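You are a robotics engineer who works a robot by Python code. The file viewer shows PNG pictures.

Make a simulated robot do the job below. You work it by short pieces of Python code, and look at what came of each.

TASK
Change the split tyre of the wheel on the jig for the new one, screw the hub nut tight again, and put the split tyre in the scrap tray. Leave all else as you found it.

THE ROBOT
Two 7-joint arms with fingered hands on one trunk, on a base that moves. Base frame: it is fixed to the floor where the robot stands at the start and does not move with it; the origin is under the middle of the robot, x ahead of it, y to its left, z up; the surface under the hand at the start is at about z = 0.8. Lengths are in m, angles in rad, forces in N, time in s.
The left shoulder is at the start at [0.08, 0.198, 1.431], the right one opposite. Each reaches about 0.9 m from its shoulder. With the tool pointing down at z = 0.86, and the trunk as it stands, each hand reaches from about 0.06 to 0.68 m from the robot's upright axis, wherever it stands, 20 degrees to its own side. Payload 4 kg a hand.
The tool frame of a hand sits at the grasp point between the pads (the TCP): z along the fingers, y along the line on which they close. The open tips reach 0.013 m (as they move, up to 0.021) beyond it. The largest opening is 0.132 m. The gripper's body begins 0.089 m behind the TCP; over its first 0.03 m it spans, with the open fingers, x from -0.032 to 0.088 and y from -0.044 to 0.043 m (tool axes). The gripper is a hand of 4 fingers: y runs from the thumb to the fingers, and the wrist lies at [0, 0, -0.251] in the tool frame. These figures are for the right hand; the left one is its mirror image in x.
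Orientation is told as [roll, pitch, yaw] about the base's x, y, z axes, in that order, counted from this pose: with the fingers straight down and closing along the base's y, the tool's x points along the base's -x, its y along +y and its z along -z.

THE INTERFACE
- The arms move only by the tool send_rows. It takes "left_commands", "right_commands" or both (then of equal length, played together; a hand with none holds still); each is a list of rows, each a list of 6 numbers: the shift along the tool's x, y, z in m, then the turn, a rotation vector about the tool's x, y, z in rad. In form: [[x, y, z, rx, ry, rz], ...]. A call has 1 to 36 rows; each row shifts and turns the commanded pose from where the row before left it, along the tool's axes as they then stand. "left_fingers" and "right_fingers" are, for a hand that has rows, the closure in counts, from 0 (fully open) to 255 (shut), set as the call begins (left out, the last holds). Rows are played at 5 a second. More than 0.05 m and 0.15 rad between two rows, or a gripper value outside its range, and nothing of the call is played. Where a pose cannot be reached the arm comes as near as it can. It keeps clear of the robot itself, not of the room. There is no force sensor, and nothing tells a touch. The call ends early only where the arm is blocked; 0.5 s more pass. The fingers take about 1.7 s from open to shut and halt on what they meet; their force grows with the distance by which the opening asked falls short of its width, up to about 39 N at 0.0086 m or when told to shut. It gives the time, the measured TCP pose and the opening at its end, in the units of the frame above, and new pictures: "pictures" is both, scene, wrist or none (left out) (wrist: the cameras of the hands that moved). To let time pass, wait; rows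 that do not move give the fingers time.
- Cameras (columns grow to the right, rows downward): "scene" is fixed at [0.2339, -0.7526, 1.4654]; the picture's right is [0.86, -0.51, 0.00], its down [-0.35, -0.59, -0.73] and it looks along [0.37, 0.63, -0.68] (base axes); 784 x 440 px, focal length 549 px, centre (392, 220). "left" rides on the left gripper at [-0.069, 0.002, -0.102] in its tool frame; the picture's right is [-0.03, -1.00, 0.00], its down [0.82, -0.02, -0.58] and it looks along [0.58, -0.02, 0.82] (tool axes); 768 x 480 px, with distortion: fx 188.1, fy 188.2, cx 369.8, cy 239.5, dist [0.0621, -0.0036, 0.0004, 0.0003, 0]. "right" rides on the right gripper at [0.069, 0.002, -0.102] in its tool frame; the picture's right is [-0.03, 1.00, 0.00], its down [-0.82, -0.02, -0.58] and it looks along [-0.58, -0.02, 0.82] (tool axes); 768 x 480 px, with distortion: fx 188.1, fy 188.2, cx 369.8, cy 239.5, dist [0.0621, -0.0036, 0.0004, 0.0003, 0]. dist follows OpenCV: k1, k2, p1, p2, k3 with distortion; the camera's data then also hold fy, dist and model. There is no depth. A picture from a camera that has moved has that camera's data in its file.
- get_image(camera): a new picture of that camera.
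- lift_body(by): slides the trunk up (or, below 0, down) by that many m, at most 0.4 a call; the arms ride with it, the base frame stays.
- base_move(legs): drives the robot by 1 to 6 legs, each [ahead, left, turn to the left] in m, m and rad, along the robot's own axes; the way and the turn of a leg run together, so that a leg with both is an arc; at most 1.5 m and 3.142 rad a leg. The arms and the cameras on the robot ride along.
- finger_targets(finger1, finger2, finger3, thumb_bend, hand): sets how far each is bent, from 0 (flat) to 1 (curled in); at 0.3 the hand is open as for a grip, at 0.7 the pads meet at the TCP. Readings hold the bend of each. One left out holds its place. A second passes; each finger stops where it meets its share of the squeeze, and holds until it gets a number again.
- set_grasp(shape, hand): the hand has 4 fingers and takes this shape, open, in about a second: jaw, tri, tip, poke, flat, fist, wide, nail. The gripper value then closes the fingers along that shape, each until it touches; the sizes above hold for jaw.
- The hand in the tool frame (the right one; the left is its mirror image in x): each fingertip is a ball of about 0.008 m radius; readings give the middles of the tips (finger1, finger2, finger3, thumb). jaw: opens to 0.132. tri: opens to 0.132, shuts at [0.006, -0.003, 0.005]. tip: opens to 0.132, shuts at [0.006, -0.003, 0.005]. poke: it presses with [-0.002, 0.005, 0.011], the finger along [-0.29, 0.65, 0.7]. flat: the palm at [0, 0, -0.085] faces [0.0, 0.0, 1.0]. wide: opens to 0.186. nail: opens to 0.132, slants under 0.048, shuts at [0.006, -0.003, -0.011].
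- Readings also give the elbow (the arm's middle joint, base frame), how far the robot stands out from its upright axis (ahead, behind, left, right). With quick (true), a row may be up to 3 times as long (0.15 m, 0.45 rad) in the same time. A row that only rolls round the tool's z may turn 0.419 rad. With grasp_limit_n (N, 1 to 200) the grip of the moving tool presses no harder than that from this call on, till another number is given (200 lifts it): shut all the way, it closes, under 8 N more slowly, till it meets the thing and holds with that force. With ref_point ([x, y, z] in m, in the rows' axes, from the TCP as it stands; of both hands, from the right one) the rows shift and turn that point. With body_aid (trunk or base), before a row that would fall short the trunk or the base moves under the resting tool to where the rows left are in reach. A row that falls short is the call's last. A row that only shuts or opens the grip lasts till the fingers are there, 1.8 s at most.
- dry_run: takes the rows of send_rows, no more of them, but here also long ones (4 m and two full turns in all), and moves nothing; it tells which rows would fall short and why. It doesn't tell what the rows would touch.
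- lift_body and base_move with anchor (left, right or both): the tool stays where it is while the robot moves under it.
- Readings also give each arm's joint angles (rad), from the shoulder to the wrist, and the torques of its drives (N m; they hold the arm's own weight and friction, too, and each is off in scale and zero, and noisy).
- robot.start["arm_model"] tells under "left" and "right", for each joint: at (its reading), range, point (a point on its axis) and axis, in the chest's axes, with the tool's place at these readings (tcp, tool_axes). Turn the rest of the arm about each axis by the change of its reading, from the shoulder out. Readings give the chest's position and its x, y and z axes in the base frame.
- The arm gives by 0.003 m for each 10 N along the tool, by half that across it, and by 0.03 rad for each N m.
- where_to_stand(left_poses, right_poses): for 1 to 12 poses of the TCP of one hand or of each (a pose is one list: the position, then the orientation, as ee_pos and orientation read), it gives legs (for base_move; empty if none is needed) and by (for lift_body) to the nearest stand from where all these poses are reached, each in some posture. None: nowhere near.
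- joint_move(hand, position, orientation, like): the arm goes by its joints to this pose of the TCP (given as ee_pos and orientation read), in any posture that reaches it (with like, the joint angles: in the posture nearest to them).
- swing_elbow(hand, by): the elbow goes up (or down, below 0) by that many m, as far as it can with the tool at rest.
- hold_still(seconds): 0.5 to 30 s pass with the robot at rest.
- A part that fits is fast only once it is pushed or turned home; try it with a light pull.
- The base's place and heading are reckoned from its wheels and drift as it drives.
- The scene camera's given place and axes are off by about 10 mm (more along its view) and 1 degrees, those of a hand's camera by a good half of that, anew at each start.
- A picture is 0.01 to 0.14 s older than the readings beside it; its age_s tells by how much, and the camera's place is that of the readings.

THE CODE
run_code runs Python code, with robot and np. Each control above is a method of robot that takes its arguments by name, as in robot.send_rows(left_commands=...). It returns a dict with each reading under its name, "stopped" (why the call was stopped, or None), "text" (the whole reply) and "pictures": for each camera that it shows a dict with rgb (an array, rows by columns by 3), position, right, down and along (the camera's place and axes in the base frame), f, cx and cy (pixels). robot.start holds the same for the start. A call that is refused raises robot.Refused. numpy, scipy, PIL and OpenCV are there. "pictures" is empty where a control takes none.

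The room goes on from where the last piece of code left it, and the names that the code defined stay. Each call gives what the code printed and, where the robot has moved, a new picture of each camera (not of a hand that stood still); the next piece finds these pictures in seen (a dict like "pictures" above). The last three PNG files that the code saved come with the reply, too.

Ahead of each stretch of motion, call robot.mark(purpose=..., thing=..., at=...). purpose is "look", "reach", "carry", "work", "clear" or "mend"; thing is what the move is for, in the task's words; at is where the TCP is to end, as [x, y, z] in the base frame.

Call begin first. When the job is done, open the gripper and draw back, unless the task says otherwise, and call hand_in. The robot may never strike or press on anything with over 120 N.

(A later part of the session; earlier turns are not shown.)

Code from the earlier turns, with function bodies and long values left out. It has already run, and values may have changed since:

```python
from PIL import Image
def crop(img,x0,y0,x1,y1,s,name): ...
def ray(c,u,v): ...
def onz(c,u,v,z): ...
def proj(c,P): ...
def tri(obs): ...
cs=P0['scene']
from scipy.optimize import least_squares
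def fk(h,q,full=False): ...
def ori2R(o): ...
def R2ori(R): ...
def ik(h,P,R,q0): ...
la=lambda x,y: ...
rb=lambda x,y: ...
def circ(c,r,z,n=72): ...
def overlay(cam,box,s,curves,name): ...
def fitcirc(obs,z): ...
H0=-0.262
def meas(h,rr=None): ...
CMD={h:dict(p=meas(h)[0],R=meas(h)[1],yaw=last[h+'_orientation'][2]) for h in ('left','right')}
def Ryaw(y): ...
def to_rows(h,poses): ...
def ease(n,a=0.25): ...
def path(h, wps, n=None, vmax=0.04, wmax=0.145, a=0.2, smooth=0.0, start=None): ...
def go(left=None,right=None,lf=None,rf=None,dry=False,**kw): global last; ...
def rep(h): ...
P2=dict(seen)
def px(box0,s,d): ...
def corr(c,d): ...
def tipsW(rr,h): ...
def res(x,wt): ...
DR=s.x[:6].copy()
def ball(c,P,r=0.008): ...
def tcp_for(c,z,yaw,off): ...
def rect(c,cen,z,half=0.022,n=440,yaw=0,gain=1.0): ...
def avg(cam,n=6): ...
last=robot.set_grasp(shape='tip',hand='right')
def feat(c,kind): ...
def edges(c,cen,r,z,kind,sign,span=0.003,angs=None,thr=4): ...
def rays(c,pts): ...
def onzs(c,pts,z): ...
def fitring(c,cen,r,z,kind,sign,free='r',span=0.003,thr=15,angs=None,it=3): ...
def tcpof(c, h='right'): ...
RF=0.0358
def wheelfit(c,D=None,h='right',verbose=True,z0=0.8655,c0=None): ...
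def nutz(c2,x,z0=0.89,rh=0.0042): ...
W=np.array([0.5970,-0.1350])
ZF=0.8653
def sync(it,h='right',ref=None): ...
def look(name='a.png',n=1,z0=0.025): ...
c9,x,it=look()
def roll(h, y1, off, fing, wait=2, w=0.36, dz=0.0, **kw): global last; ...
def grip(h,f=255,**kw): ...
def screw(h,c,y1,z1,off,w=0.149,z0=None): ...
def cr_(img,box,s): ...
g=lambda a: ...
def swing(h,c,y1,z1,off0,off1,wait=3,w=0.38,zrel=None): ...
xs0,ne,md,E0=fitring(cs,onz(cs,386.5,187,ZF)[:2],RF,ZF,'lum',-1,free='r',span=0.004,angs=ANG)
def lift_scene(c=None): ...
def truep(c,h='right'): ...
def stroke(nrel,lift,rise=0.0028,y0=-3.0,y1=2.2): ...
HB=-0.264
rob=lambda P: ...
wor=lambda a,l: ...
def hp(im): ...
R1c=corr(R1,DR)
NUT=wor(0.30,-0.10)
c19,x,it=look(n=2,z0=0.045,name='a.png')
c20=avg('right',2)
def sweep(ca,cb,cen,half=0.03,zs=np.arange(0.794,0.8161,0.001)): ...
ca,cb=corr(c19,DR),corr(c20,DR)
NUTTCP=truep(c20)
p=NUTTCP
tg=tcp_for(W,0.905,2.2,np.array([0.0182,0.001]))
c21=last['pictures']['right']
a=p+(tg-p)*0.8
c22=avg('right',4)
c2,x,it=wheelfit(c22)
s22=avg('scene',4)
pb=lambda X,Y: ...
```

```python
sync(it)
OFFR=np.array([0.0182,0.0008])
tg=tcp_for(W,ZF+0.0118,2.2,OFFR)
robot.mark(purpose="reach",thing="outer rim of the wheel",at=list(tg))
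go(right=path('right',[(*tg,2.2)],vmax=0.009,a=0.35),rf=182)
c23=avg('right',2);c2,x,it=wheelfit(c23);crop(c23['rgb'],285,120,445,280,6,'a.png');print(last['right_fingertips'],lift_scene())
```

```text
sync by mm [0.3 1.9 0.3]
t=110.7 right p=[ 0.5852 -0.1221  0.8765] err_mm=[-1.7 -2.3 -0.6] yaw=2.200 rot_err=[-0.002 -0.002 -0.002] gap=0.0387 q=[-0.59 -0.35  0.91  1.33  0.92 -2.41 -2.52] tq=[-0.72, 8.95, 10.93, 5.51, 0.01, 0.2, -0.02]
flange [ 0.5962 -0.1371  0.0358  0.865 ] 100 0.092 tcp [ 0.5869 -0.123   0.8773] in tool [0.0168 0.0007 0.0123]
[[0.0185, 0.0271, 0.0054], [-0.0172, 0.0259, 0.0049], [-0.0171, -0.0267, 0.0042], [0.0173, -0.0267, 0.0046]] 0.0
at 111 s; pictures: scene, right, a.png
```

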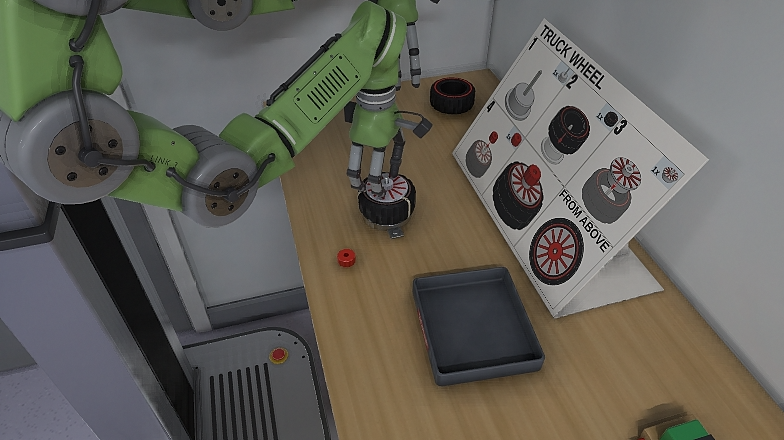

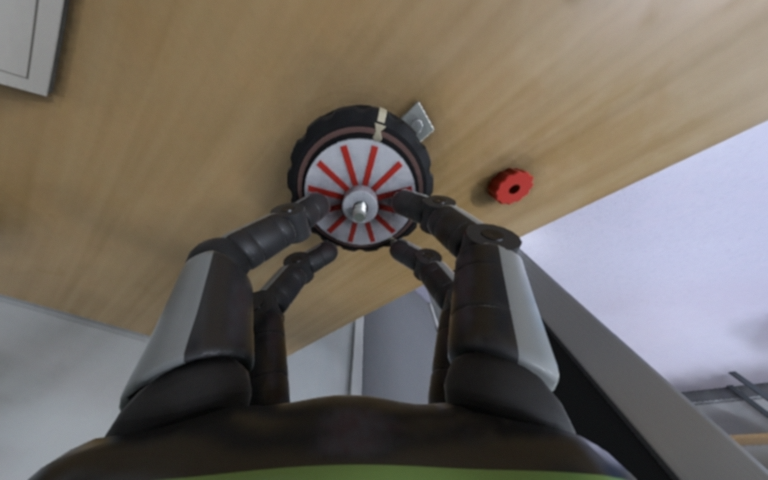

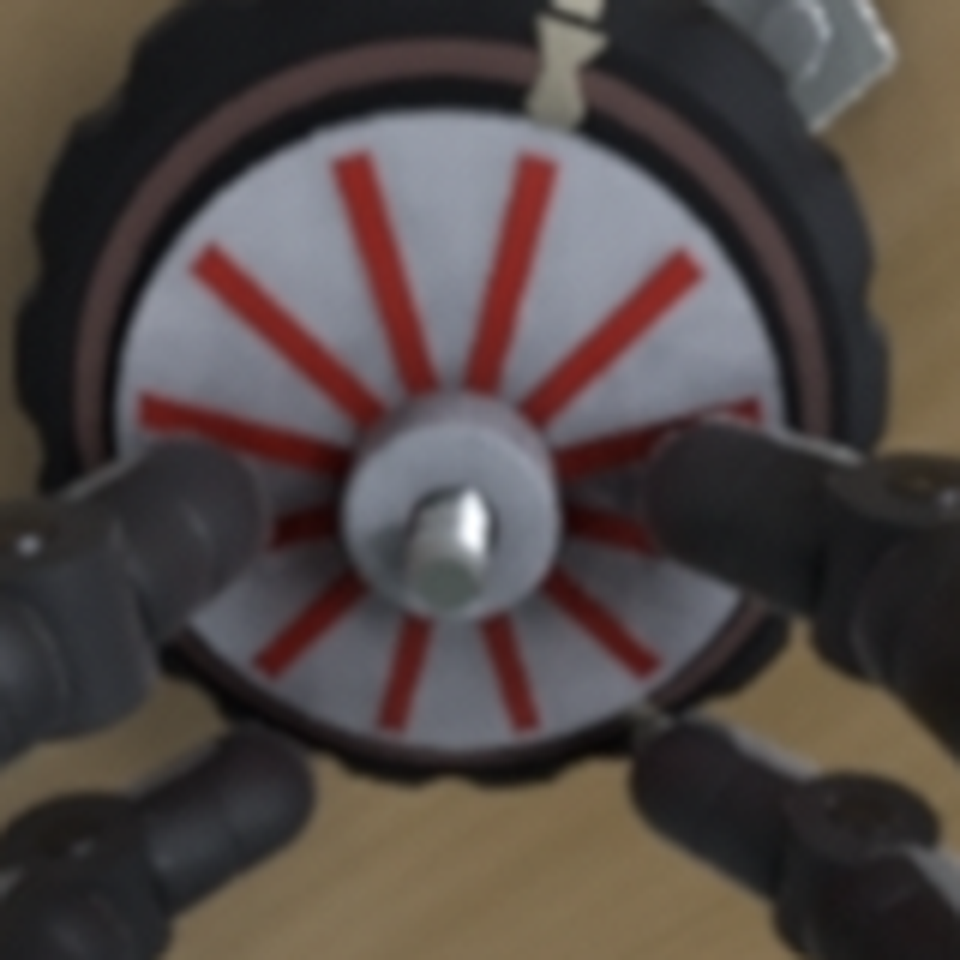

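```python
sync(it)
tg=tcp_for(W,ZF+0.0110,2.2,OFFR)
go(right=[(tg,2.2)]*6,rf=255,grasp_limit_n=20)
c24=avg('right',2);c2,x,it=wheelfit(c24);crop(c24['rgb'],285,120,445,280,6,'a.png');print(last['right_fingertips'],lift_scene())
crop(avg('scene',3)['rgb'],335,140,435,250,8,'b.png')
```

```text
sync by mm [ 0.7 -1.2  0.5]
t=112.3 right p=[ 0.5851 -0.1199  0.8766] err_mm=[-1.8 -0.1  0.3] yaw=2.200 rot_err=[-0.002 -0.002 -0.004] gap=0.0161 q=[-0.6  -0.35  0.9   1.33  0.92 -2.41 -2.52] tq=[0.11, 8.2, 10.62, 5.55, 0.13, 0.31, -0.07]
flange [ 0.5967 -0.1361  0.0358  0.8641] 82 0.074 tcp [ 0.5866 -0.1203  0.876 ] in tool [0.0186 0.0011 0.012 ]
[[0.0184, 0.0167, 0.0045], [-0.0171, 0.0111, 0.005], [-0.0186, -0.0111, 0.0044], [0.0175, -0.0178, 0.0055]] 0.02
at 112 s; pictures: scene, right, a.png, b.png
```

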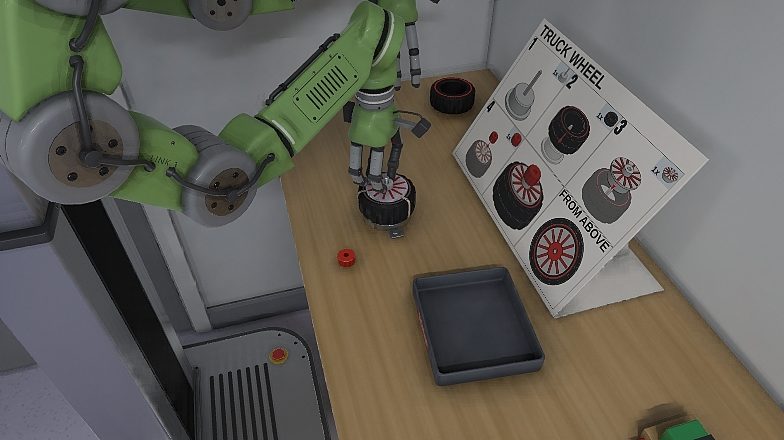

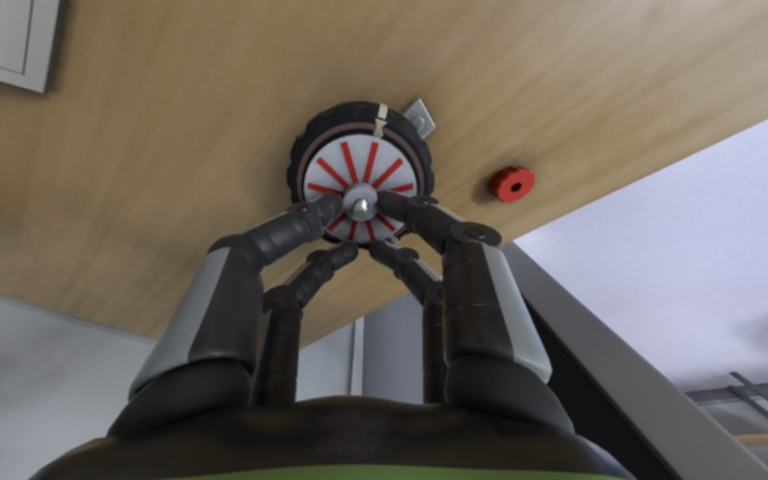

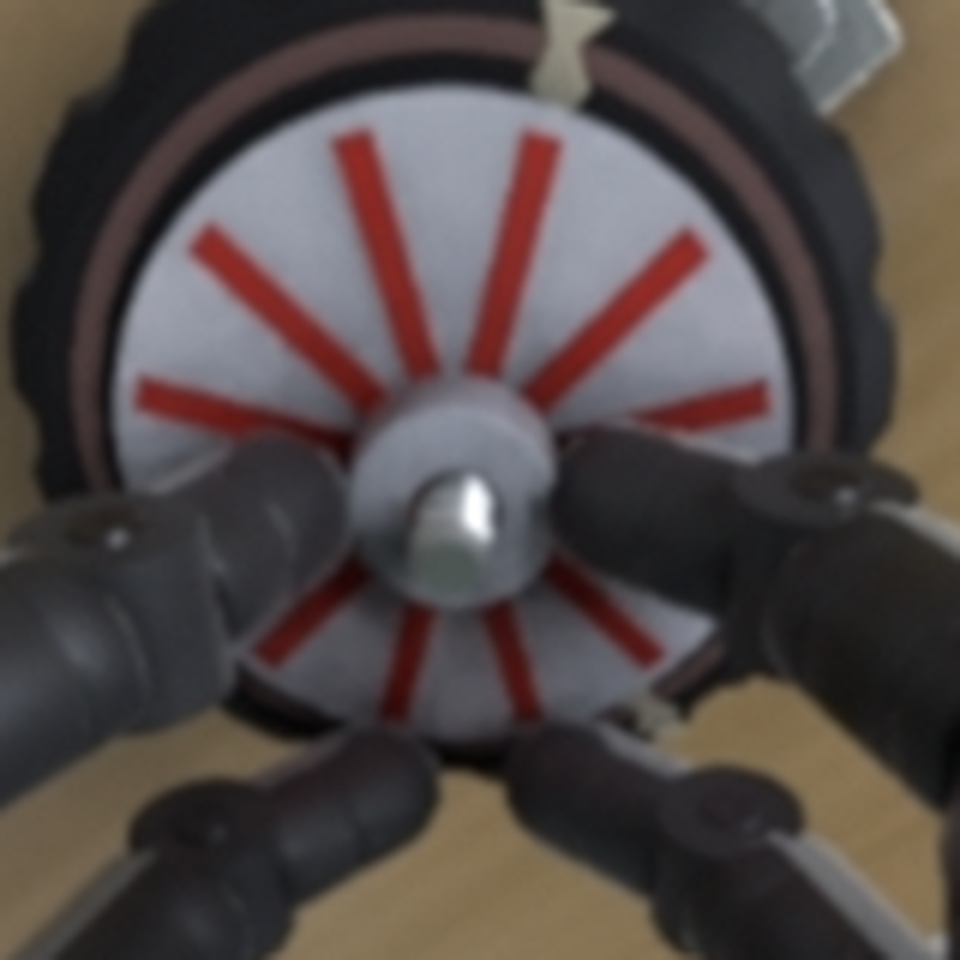

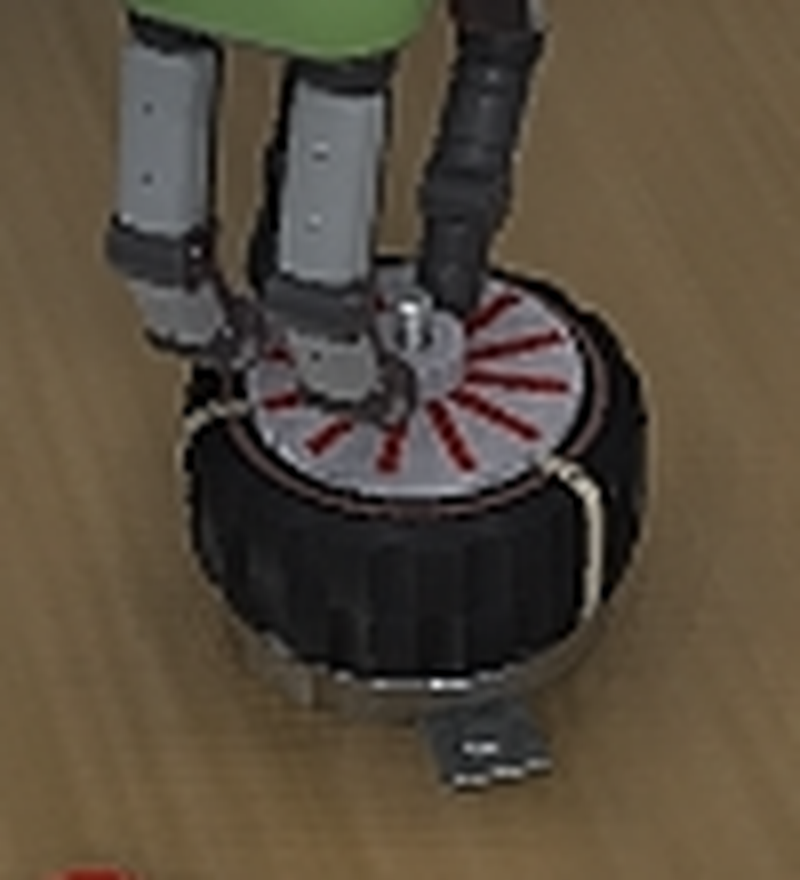

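```python
RIM=wor(0.48,-0.11)
p=CMD['right']['p'].copy()
robot.mark(purpose="carry",thing="outer rim of the wheel",at=list(tcp_for(RIM,0.84,2.2,OFFR)))
go(right=[(p+[0,0,d],2.2) for d in (0,0.001,0.003,0.006,0.010,0.013,0.015)])
c25=avg('right',2);c2,x,it=wheelfit(c25,z0=ZF+0.014);crop(c25['rgb'],285,120,445,280,6,'a.png');print(last['right_fingertips'])
crop(avg('scene',3)['rgb'],335,140,435,250,8,'b.png')
```

```text
t=114.0 right p=[ 0.5842 -0.1209  0.8928] err_mm=[-2.7 -1.1  1.5] yaw=2.200 rot_err=[ 0.003 -0.004 -0.004] gap=0.0121 q=[-0.59 -0.37  0.97  1.33  0.96 -2.47 -2.47] tq=[0.45, 8.66, 11.42, 6.15, 0.02, -0.04, -0.01]
flange [ 0.5943 -0.1358  0.0358  0.88  ] 63 0.098 tcp [ 0.5842 -0.1202  0.8915] in tool [0.0186 0.001  0.0114]
[[0.0178, 0.0135, 0.0043], [-0.0174, 0.0048, 0.004], [-0.0184, -0.0052, 0.0041], [0.0183, -0.0159, 0.0046]]
at 114 s; pictures: scene, right, a.png, b.png
```

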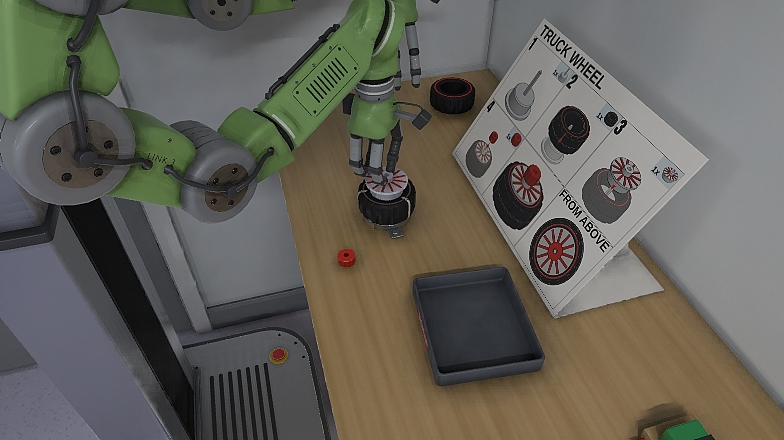

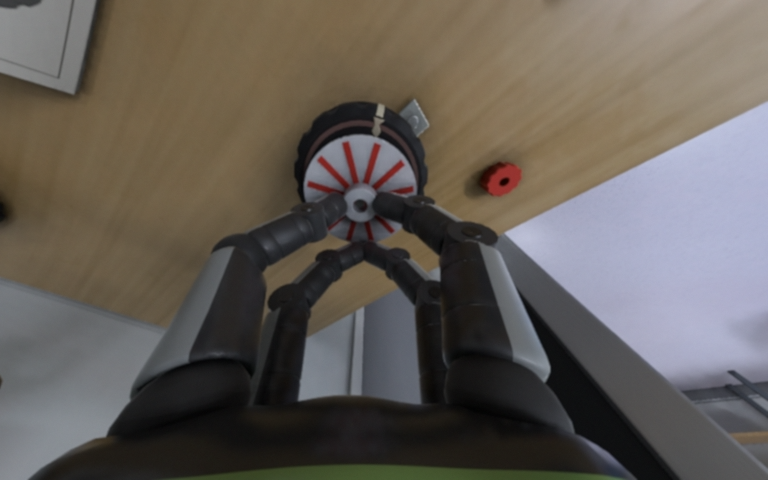

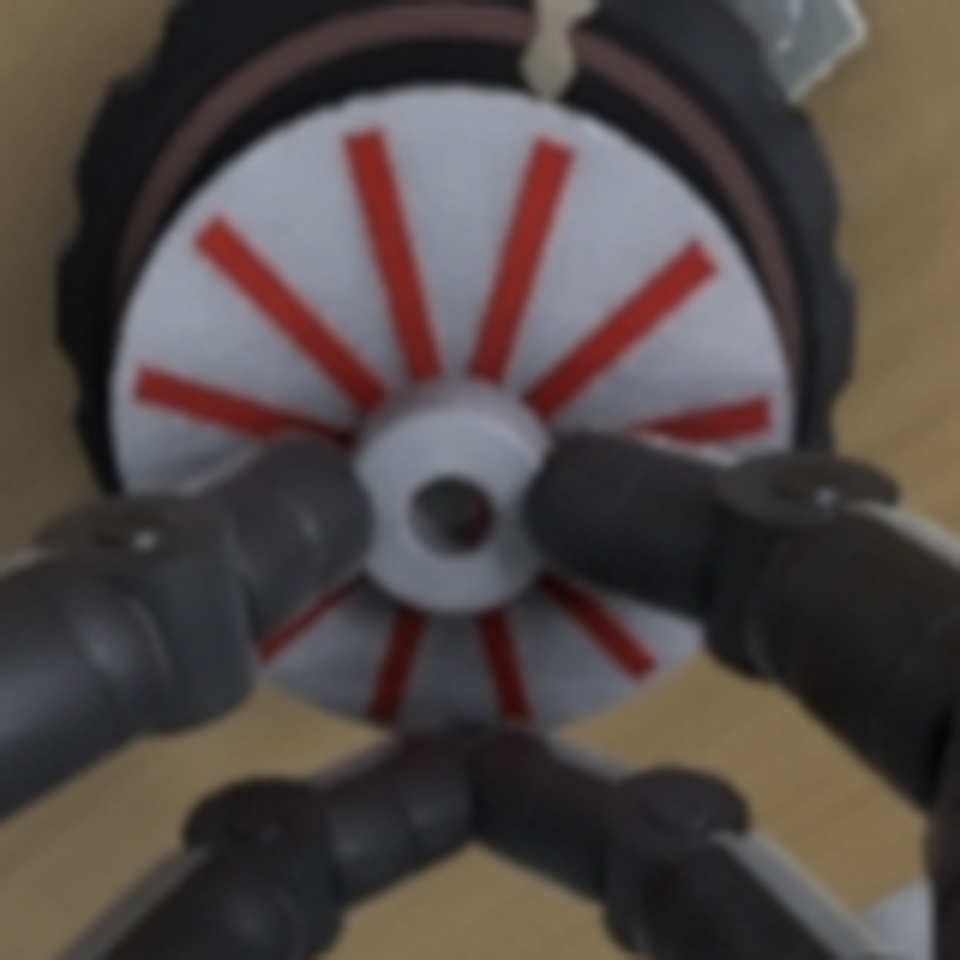

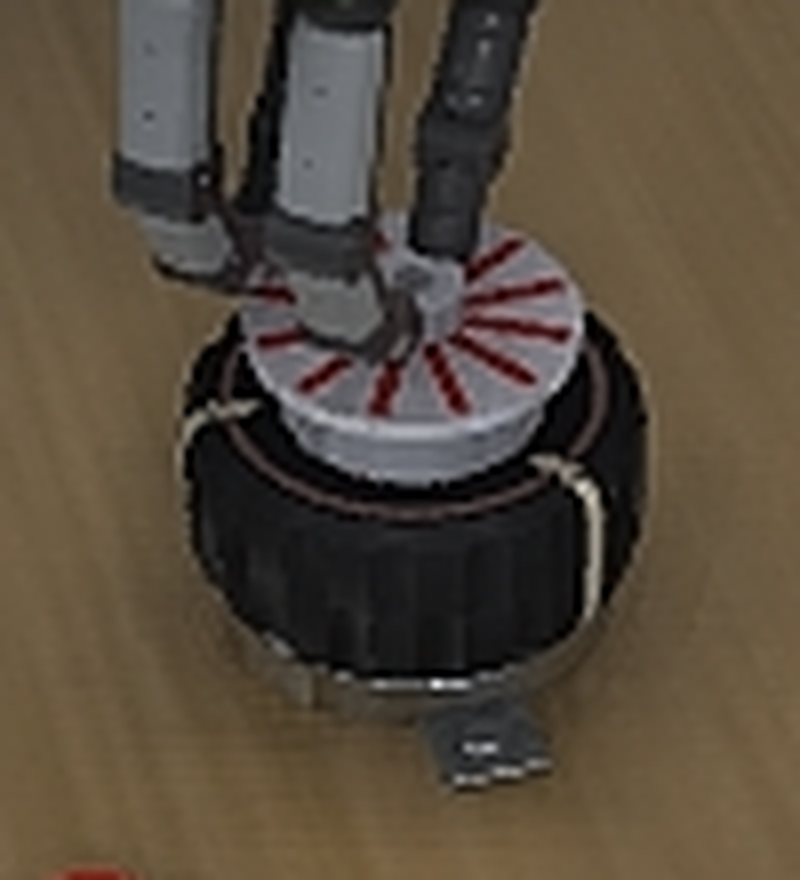

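```python
p=CMD['right']['p'].copy()
go(right=path('right',[(p[0]+0.001,p[1]+0.0003,p[2]+0.01,2.2),(p[0]+0.001,p[1]+0.0003,p[2]+0.05,2.2)],vmax=0.008,a=0.25))
c26=avg('right',2);crop(c26['rgb'],285,120,445,280,6,'a.png');print(last['right_fingertips'],tcpof(c26)[0])
s26=avg('scene',4);crop(s26['rgb'],335,120,435,250,8,'b.png')
l26=avg('left',3);crop(l26['rgb'],520,170,720,330,6,'c.png')
```

```text
t=116.1 right p=[ 0.5861 -0.122   0.9422] err_mm=[-1.8 -2.5  0.9] yaw=2.200 rot_err=[ 0.002 -0.002 -0.004] gap=0.0121 q=[-0.59 -0.44  1.19  1.24  1.11 -2.66 -2.33] tq=[-0.13, 8.37, 12.62, 5.87, 0.03, 0.0, 0.03]
[[0.0178, 0.0135, 0.0043], [-0.0174, 0.0048, 0.004], [-0.0184, -0.0052, 0.0041], [0.0183, -0.0159, 0.0046]] [ 0.5862 -0.1198  0.9427]
at 116 s; pictures: scene, right, a.png, b.png, c.png
```

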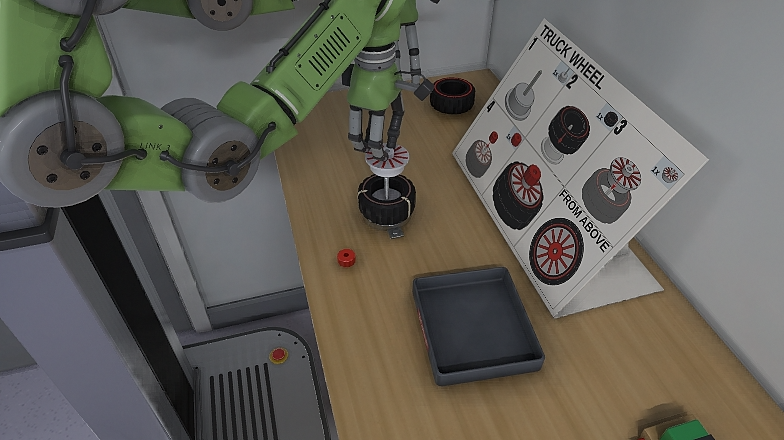

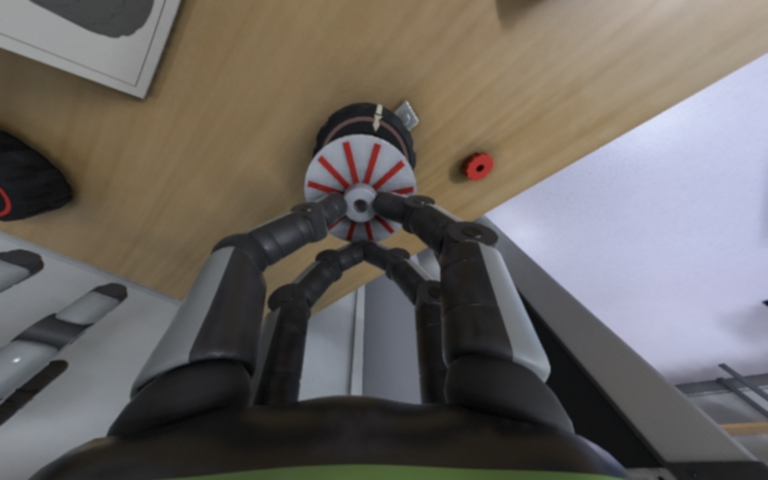

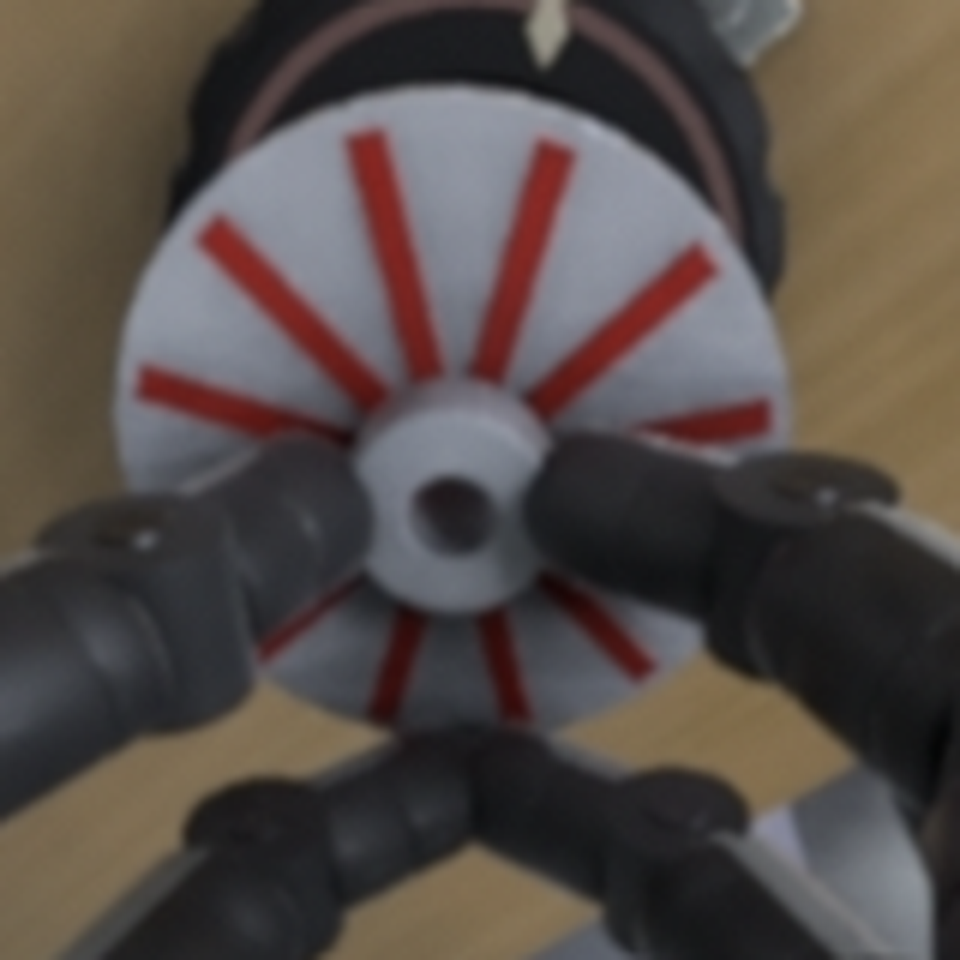

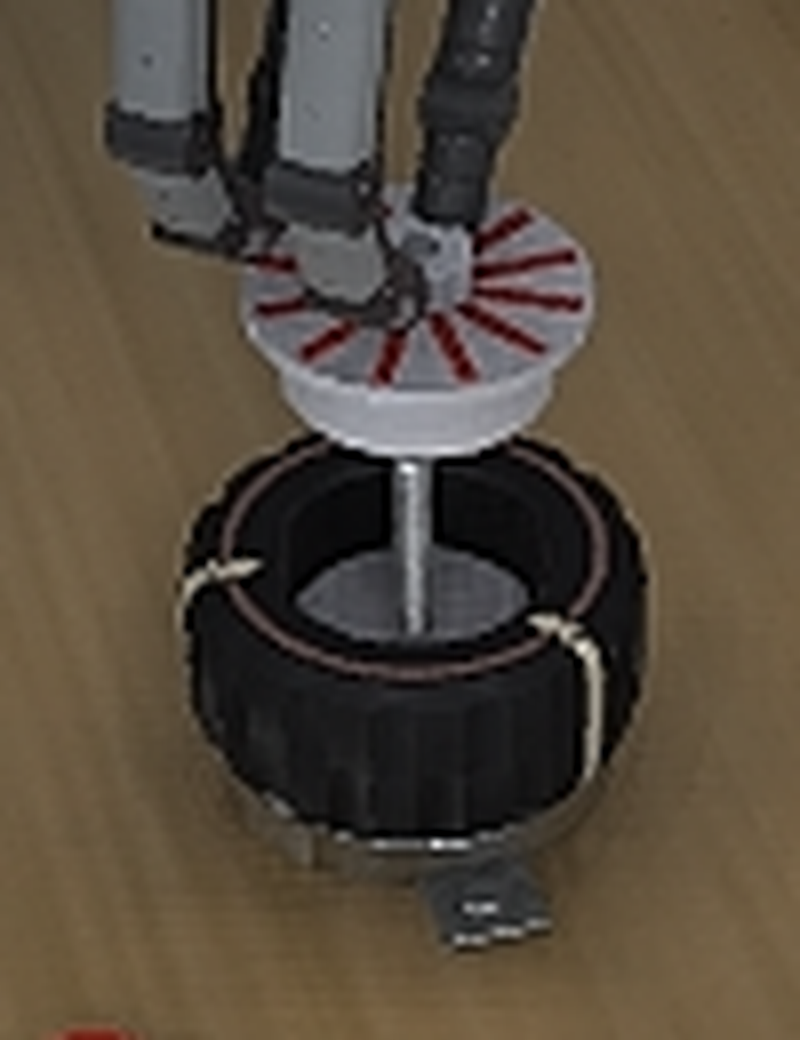

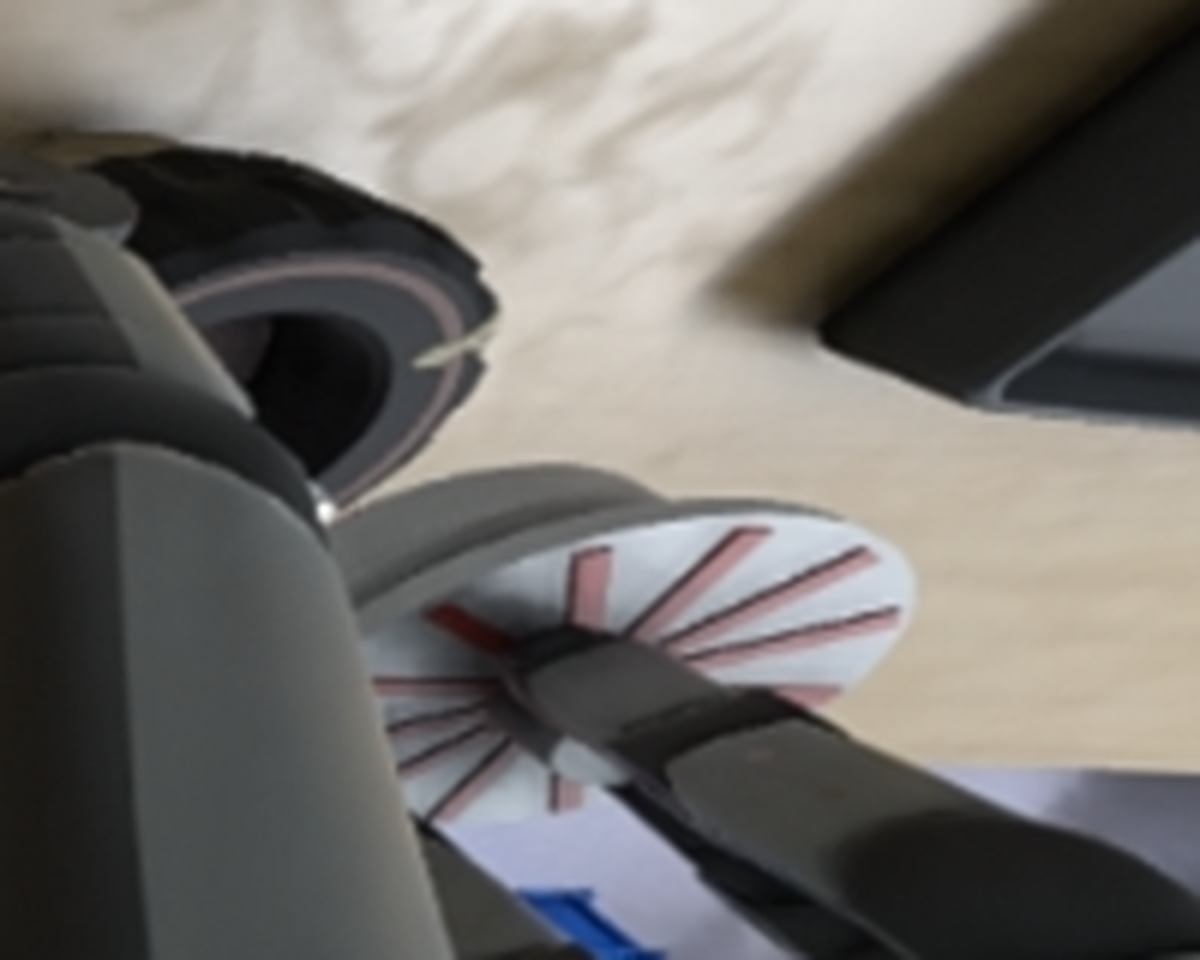

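```python
sp=lambda X,Y:(cs,335+X/8-.5,120+Y/8-.5)
def fitz(obs,cen,z0,r0):
    f=lambda v:np.array([np.linalg.norm(onz(*o,v[0])[:2]-cen)-v[1] for o in obs])*1000
    s=least_squares(f,[z0,r0],x_scale=1e-3);return s.x,s.fun.round(1)
cen=xs0[:2]
print('flange top',fitz([sp(*p) for p in [(241,295),(270,345),(340,380),(420,388),(510,372),(575,335),(595,290),(560,225),(490,195)]],cen,0.93,0.035))
print('lower edge',fitz([sp(*p) for p in [(284,395),(310,428),(360,452),(420,460),(480,450),(530,422),(551,392)]],cen,0.91,0.028))
print('tyre hole',fitz([sp(*p) for p in [(285,555),(310,605),(360,632),(415,640),(480,630),(530,595),(545,555)]],cen,0.86,0.028))
print('hub top',fitz([sp(*p) for p in [(297,598),(330,566),(380,548),(450,547),(500,566),(528,595)]],cen,0.84,0.028))
print('tyre ring',fitz([sp(*p) for p in [(226,545),(270,630),(415,675),(560,630),(602,540),(560,468),(280,460)]],cen,0.86,0.04))
overlay(dict(cs,rgb=s26['rgb']),(335,120,435,250),8,[circ(cen,0.0353,0.931),circ(cen,0.028,0.910),circ(cen,0.028,0.862),circ(cen,0.028,0.841),circ(cen,0.050,0.820)],'a.png')
```

```text
flange top (array([0.9353, 0.0354]), array([-1. , -0.7, -0.5, -0.7,  0.1,  1.7,  1.7,  0.7, -1.3]))
lower edge (array([0.9121, 0.0281]), array([-1.1, -0.9, -0.5,  0.2,  0.5,  0.8,  1. ]))
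tyre hole (array([0.8637, 0.0277]), array([-0.3, -0.5, -0.3, -0. ,  0.5,  0.3,  0.3]))
hub top (array([0.8443, 0.0267]), array([ 0.2,  0.1, -0.2,  0.1,  0.1, -0.3]))
tyre ring (array([0.8661, 0.0407]), array([-0.9, -0.4,  0.7,  0.3, -0.6,  0.4,  0.5]))
at 116 s; pictures: a.png
```

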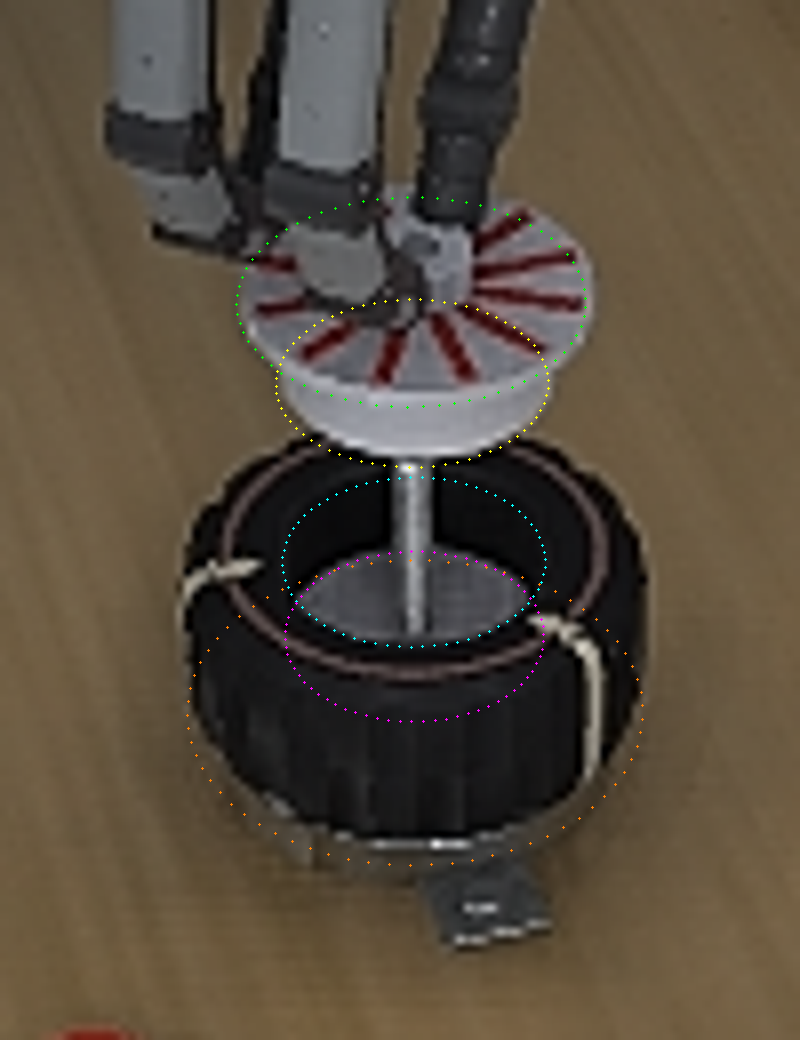

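```python
c9c=corr(c9,DR)
Pn=onz(c9c,604,334,0.8495);print(Pn)
for z in (0.846,0.8495,0.853):
    y,ne,md,E=fitring(c9c,Pn[:2],0.041,z,'red',-1,free='r',span=0.012,thr=6);y2,_,_,_=fitring(c9c,y[:2],0.039,z,'red',1,free='r',span=0.005,thr=6);print(y,y2,ne,md,rob(y))
ys,ne,md,E=fitring(cs,onz(cs,452.6,86.7,0.8495)[:2],0.042,0.8495,'red',-1,free='r',span=0.008,thr=6);print('scene',ys,ys[:2]+W-xs0[:2],rob(ys[:2]+W-xs0[:2]))
for n,(u,v) in dict(corner=(488,69),boardL=(453,153),wallpt=(400,81),back=(560,170)).items(): print(n,rob(onz(cs,u,v,0.8055)[:2]+W-xs0[:2]))
print('board top left',tri([(cs,544.5,18.5),(corr(P2['right'],DR),700,0)]))
```

```text
[0.8907 0.0934 0.8495]
[0.9037 0.099  0.0419 0.846 ] [0.9055 0.1002 0.0372 0.846 ] 79 0.5889123440057653 [0.6287 0.3011]
[0.8948 0.0936 0.0407 0.8495] [0.8968 0.095  0.0363 0.8495] 83 0.4817318445657637 [0.6216 0.2936]
[0.8868 0.0887 0.0401 0.853 ] [0.8883 0.0898 0.0354 0.853 ] 84 0.40465429012212506 [0.6151 0.2868]
scene [0.9051 0.1079 0.0421 0.8495] [0.9078 0.1046] [0.6312 0.3076]
corner [0.7771 0.4391]
boardL [0.5711 0.1339]
wallpt [0.5502 0.4414]
back [0.7517 0.0252]
board top left (array([ 0.8213, -0.1015,  1.0166]), [np.float64(0.11037463141120446), np.float64(0.1103746314112047)])
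at 116 s; pictures: none, as the robot has not moved
```

```python
ZT=0.8055
CMD['right']['p']=truep(c26)
CMD['left']['p']=(meas('left')[0]+tcpof(l26,'left')[0])/2
NT=np.array([0.903,0.100])
tg=tcp_for(RIM,ZT+0.0225+0.0115,2.2,OFFR);p=CMD['right']['p']
pr=path('right',[(tg[0],tg[1],p[2],2.2),(tg[0],tg[1],tg[2]+0.008,2.2)],vmax=0.022,smooth=0.035)
pr+=[(tg+[0,0,0.004],2.2),(tg+[0,0,0.0015],2.2),(tg,2.2)]
pl=path('left',[(NT[0]-0.02,NT[1]-0.003,0.94,H0),(NT[0],NT[1],0.90,H0)],n=len(pr),smooth=0.04)
go(pl,pr,dry=True)
robot.mark(purpose="carry",thing="outer rim of the wheel",at=list(tg))
go(pl,pr)
c27=avg('right',2);crop(c27['rgb'],285,120,445,280,6,'a.png');print(last['right_fingertips'],tcpof(c27)[0])
l27=avg('left',3);crop(l27['rgb'],270,100,470,290,5,'b.png')
```

```text
every row is in reach
left fingertips at the last pose, as now bent (base frame): [[0.942, 0.164, 0.894], [0.907, 0.174, 0.894], [0.869, 0.031, 0.894], [0.903, 0.021, 0.894]]
right fingertips at the last pose, as now bent (base frame): [[0.641, -0.266, 0.834], [0.627, -0.232, 0.834], [0.635, -0.226, 0.834], [0.665, -0.249, 0.833]]
t=119.6 left p=[0.9065 0.0962 0.8986] err_mm=[ 3.5 -3.8 -1.4] yaw=-0.262 rot_err=[-0.001  0.001  0.001] gap=0.1317 q=[ 0.18  0.55  0.61  0.46  2.49  1.98 -2.4 ] tq=[2.1, 15.85, 13.06, 5.5, 0.01, -0.09, -0.04]
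t=119.6 right p=[ 0.6428 -0.2423  0.8386] err_mm=[-0.   1.6 -0.9] yaw=2.200 rot_err=[ 0.002 -0.002 -0.004] gap=0.0122 q=[-0.25 -0.13  0.66  1.27  0.81 -2.25 -2.97] tq=[-0.12, 10.99, 11.8, 6.29, -0.05, 0.06, -0.02]
[[0.018, 0.0149, 0.0034], [-0.0174, 0.0048, 0.004], [-0.0184, -0.0052, 0.0041], [0.0177, -0.0151, 0.0043]] [ 0.6442 -0.2412  0.8385]
at 120 s; pictures: scene, right, left, a.png, b.png
```

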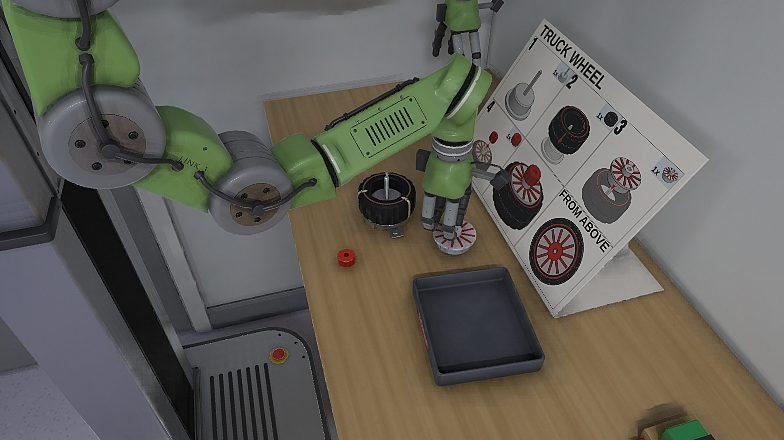

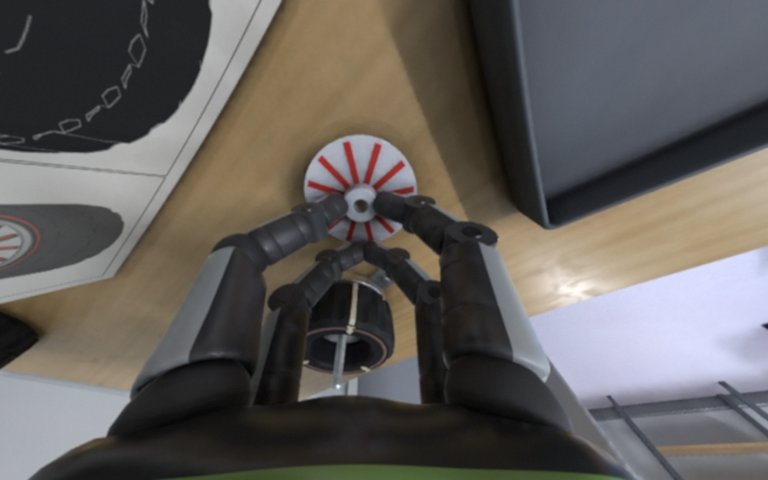

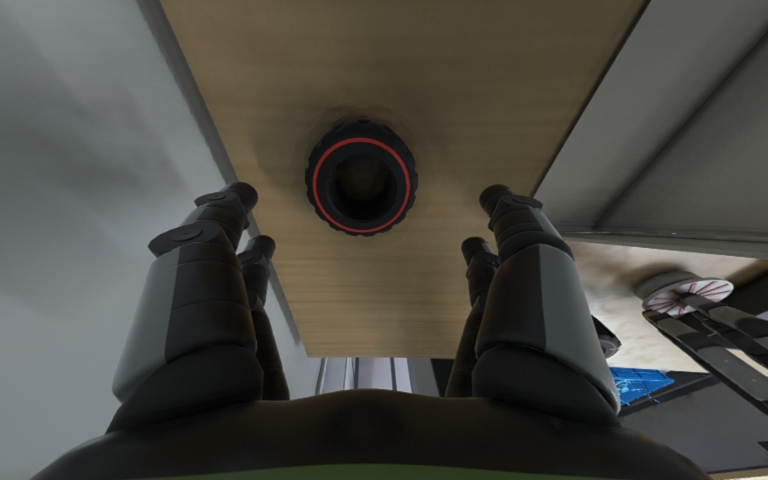

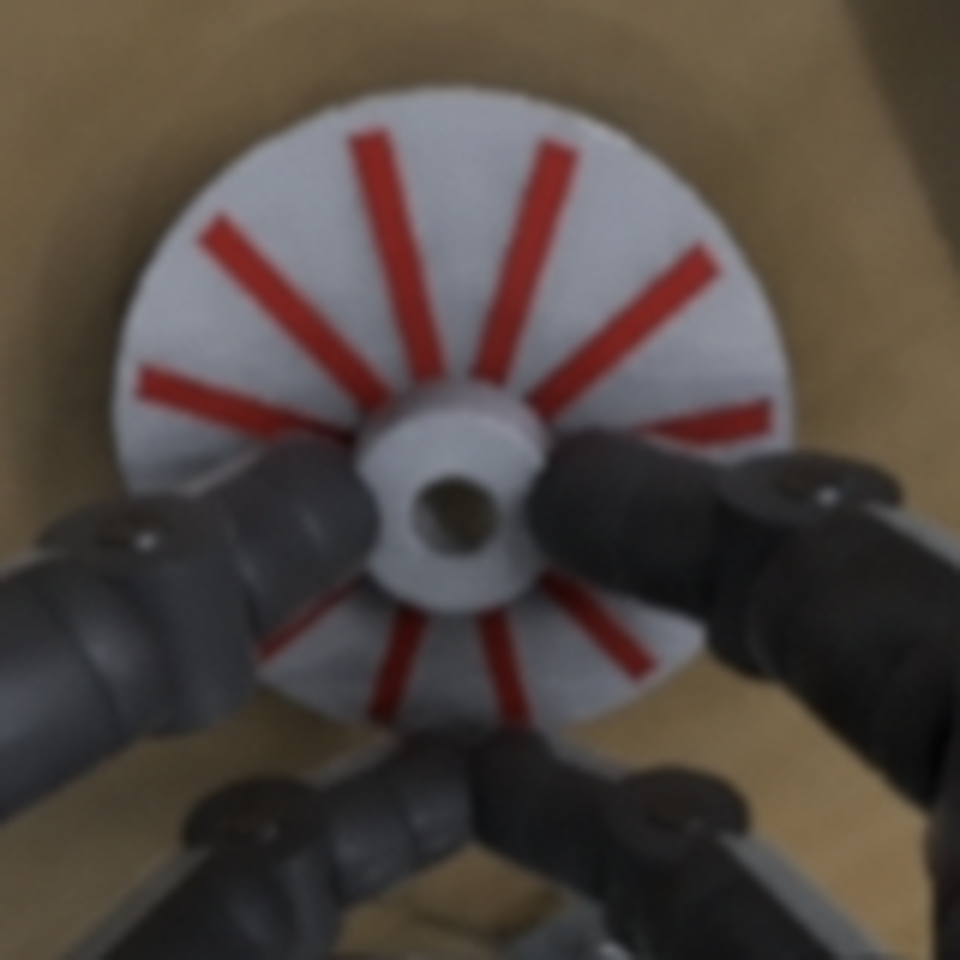

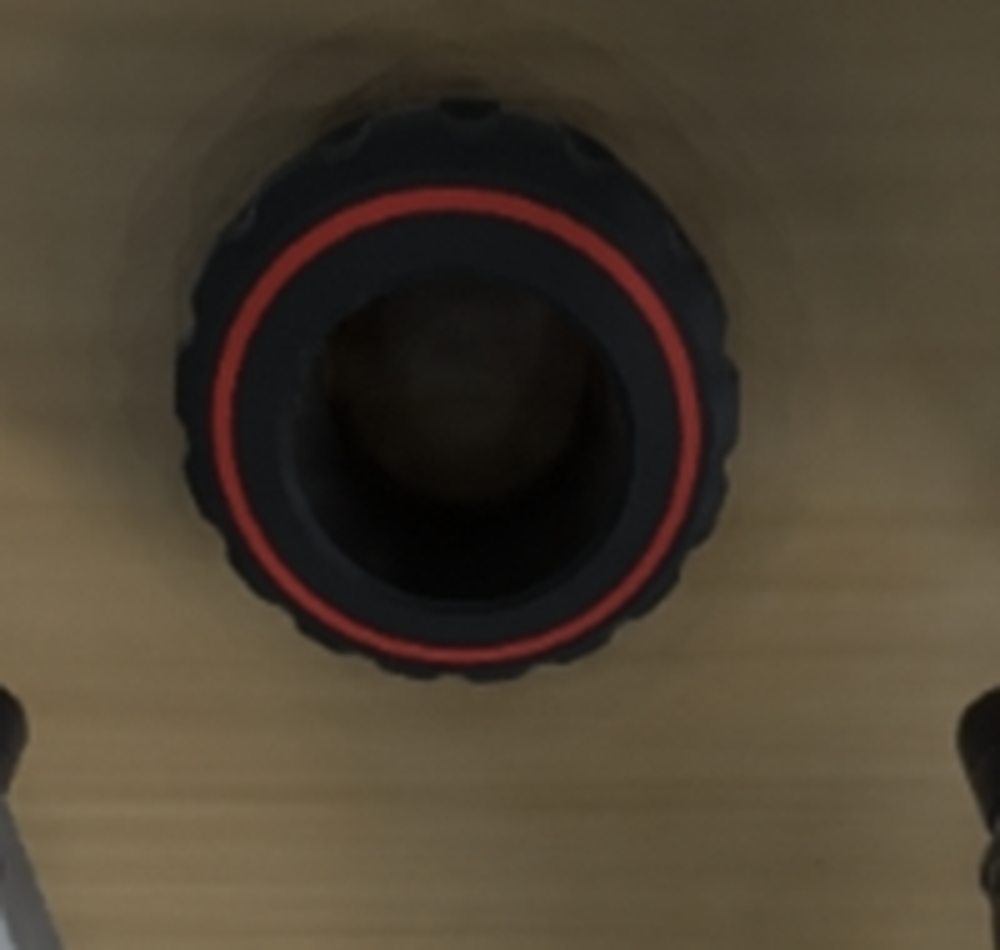

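```python
c22c=corr(c22,DR);xw=wheelfit(c22)[1]
for dz in (0.003,0.004,0.005):
    yo,ne,md,E=fitring(c22c,xw[:2],0.042,xw[3]-dz,'red',-1,span=0.002,thr=3);yi,ne2,md2,E=fitring(c22c,xw[:2],0.039,xw[3]-dz,'red',1,span=0.002,thr=3)
    print(dz,yo,yi,ne,md,(yo[:2]-xw[:2])*1000)
c27c=corr(c27,DR)
overlay(c27c,(290,260,410,400),7,[circ(W,0.041,0.862),circ(W,0.051,0.855),circ(W,0.051,0.822),circ(W,0.028,0.843),circ(W,0.003,0.886),circ(W,0.046,0.815)],'a.png')
overlay(R1c,(535,140,768,280),6,[circ(W,0.041,0.862),circ(W,0.051,0.855),circ(W,0.051,0.822),circ(W,0.046,0.815),circ(W,0.046,0.8055)],'b.png')
overlay(c9c,(530,275,665,365),8,[circ([0.903,0.099],0.041,0.846),circ([0.903,0.099],0.051,0.840),circ([0.903,0.099],0.051,0.812)],'c.png')
```

```text
flange [ 0.5957 -0.1355  0.0358  0.8656] 112 0.082 tcp [ 0.5862 -0.1182  0.9056] in tool [0.0196 0.0024 0.04  ]
0.003 [ 0.5956 -0.1353  0.0412  0.8626] [ 0.5957 -0.1356  0.0379  0.8626] 78 0.13466616258729636 [-0.1817  0.1492]
0.004 [ 0.5954 -0.1351  0.0415  0.8616] [ 0.5955 -0.1353  0.0382  0.8616] 77 0.1283396959054911 [-0.3424  0.423 ]
0.005 [ 0.5952 -0.1348  0.0417  0.8606] [ 0.5954 -0.135   0.0384  0.8606] 77 0.12881752522914125 [-0.5062  0.7144]
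at 120 s; pictures: a.png, b.png, c.png
```

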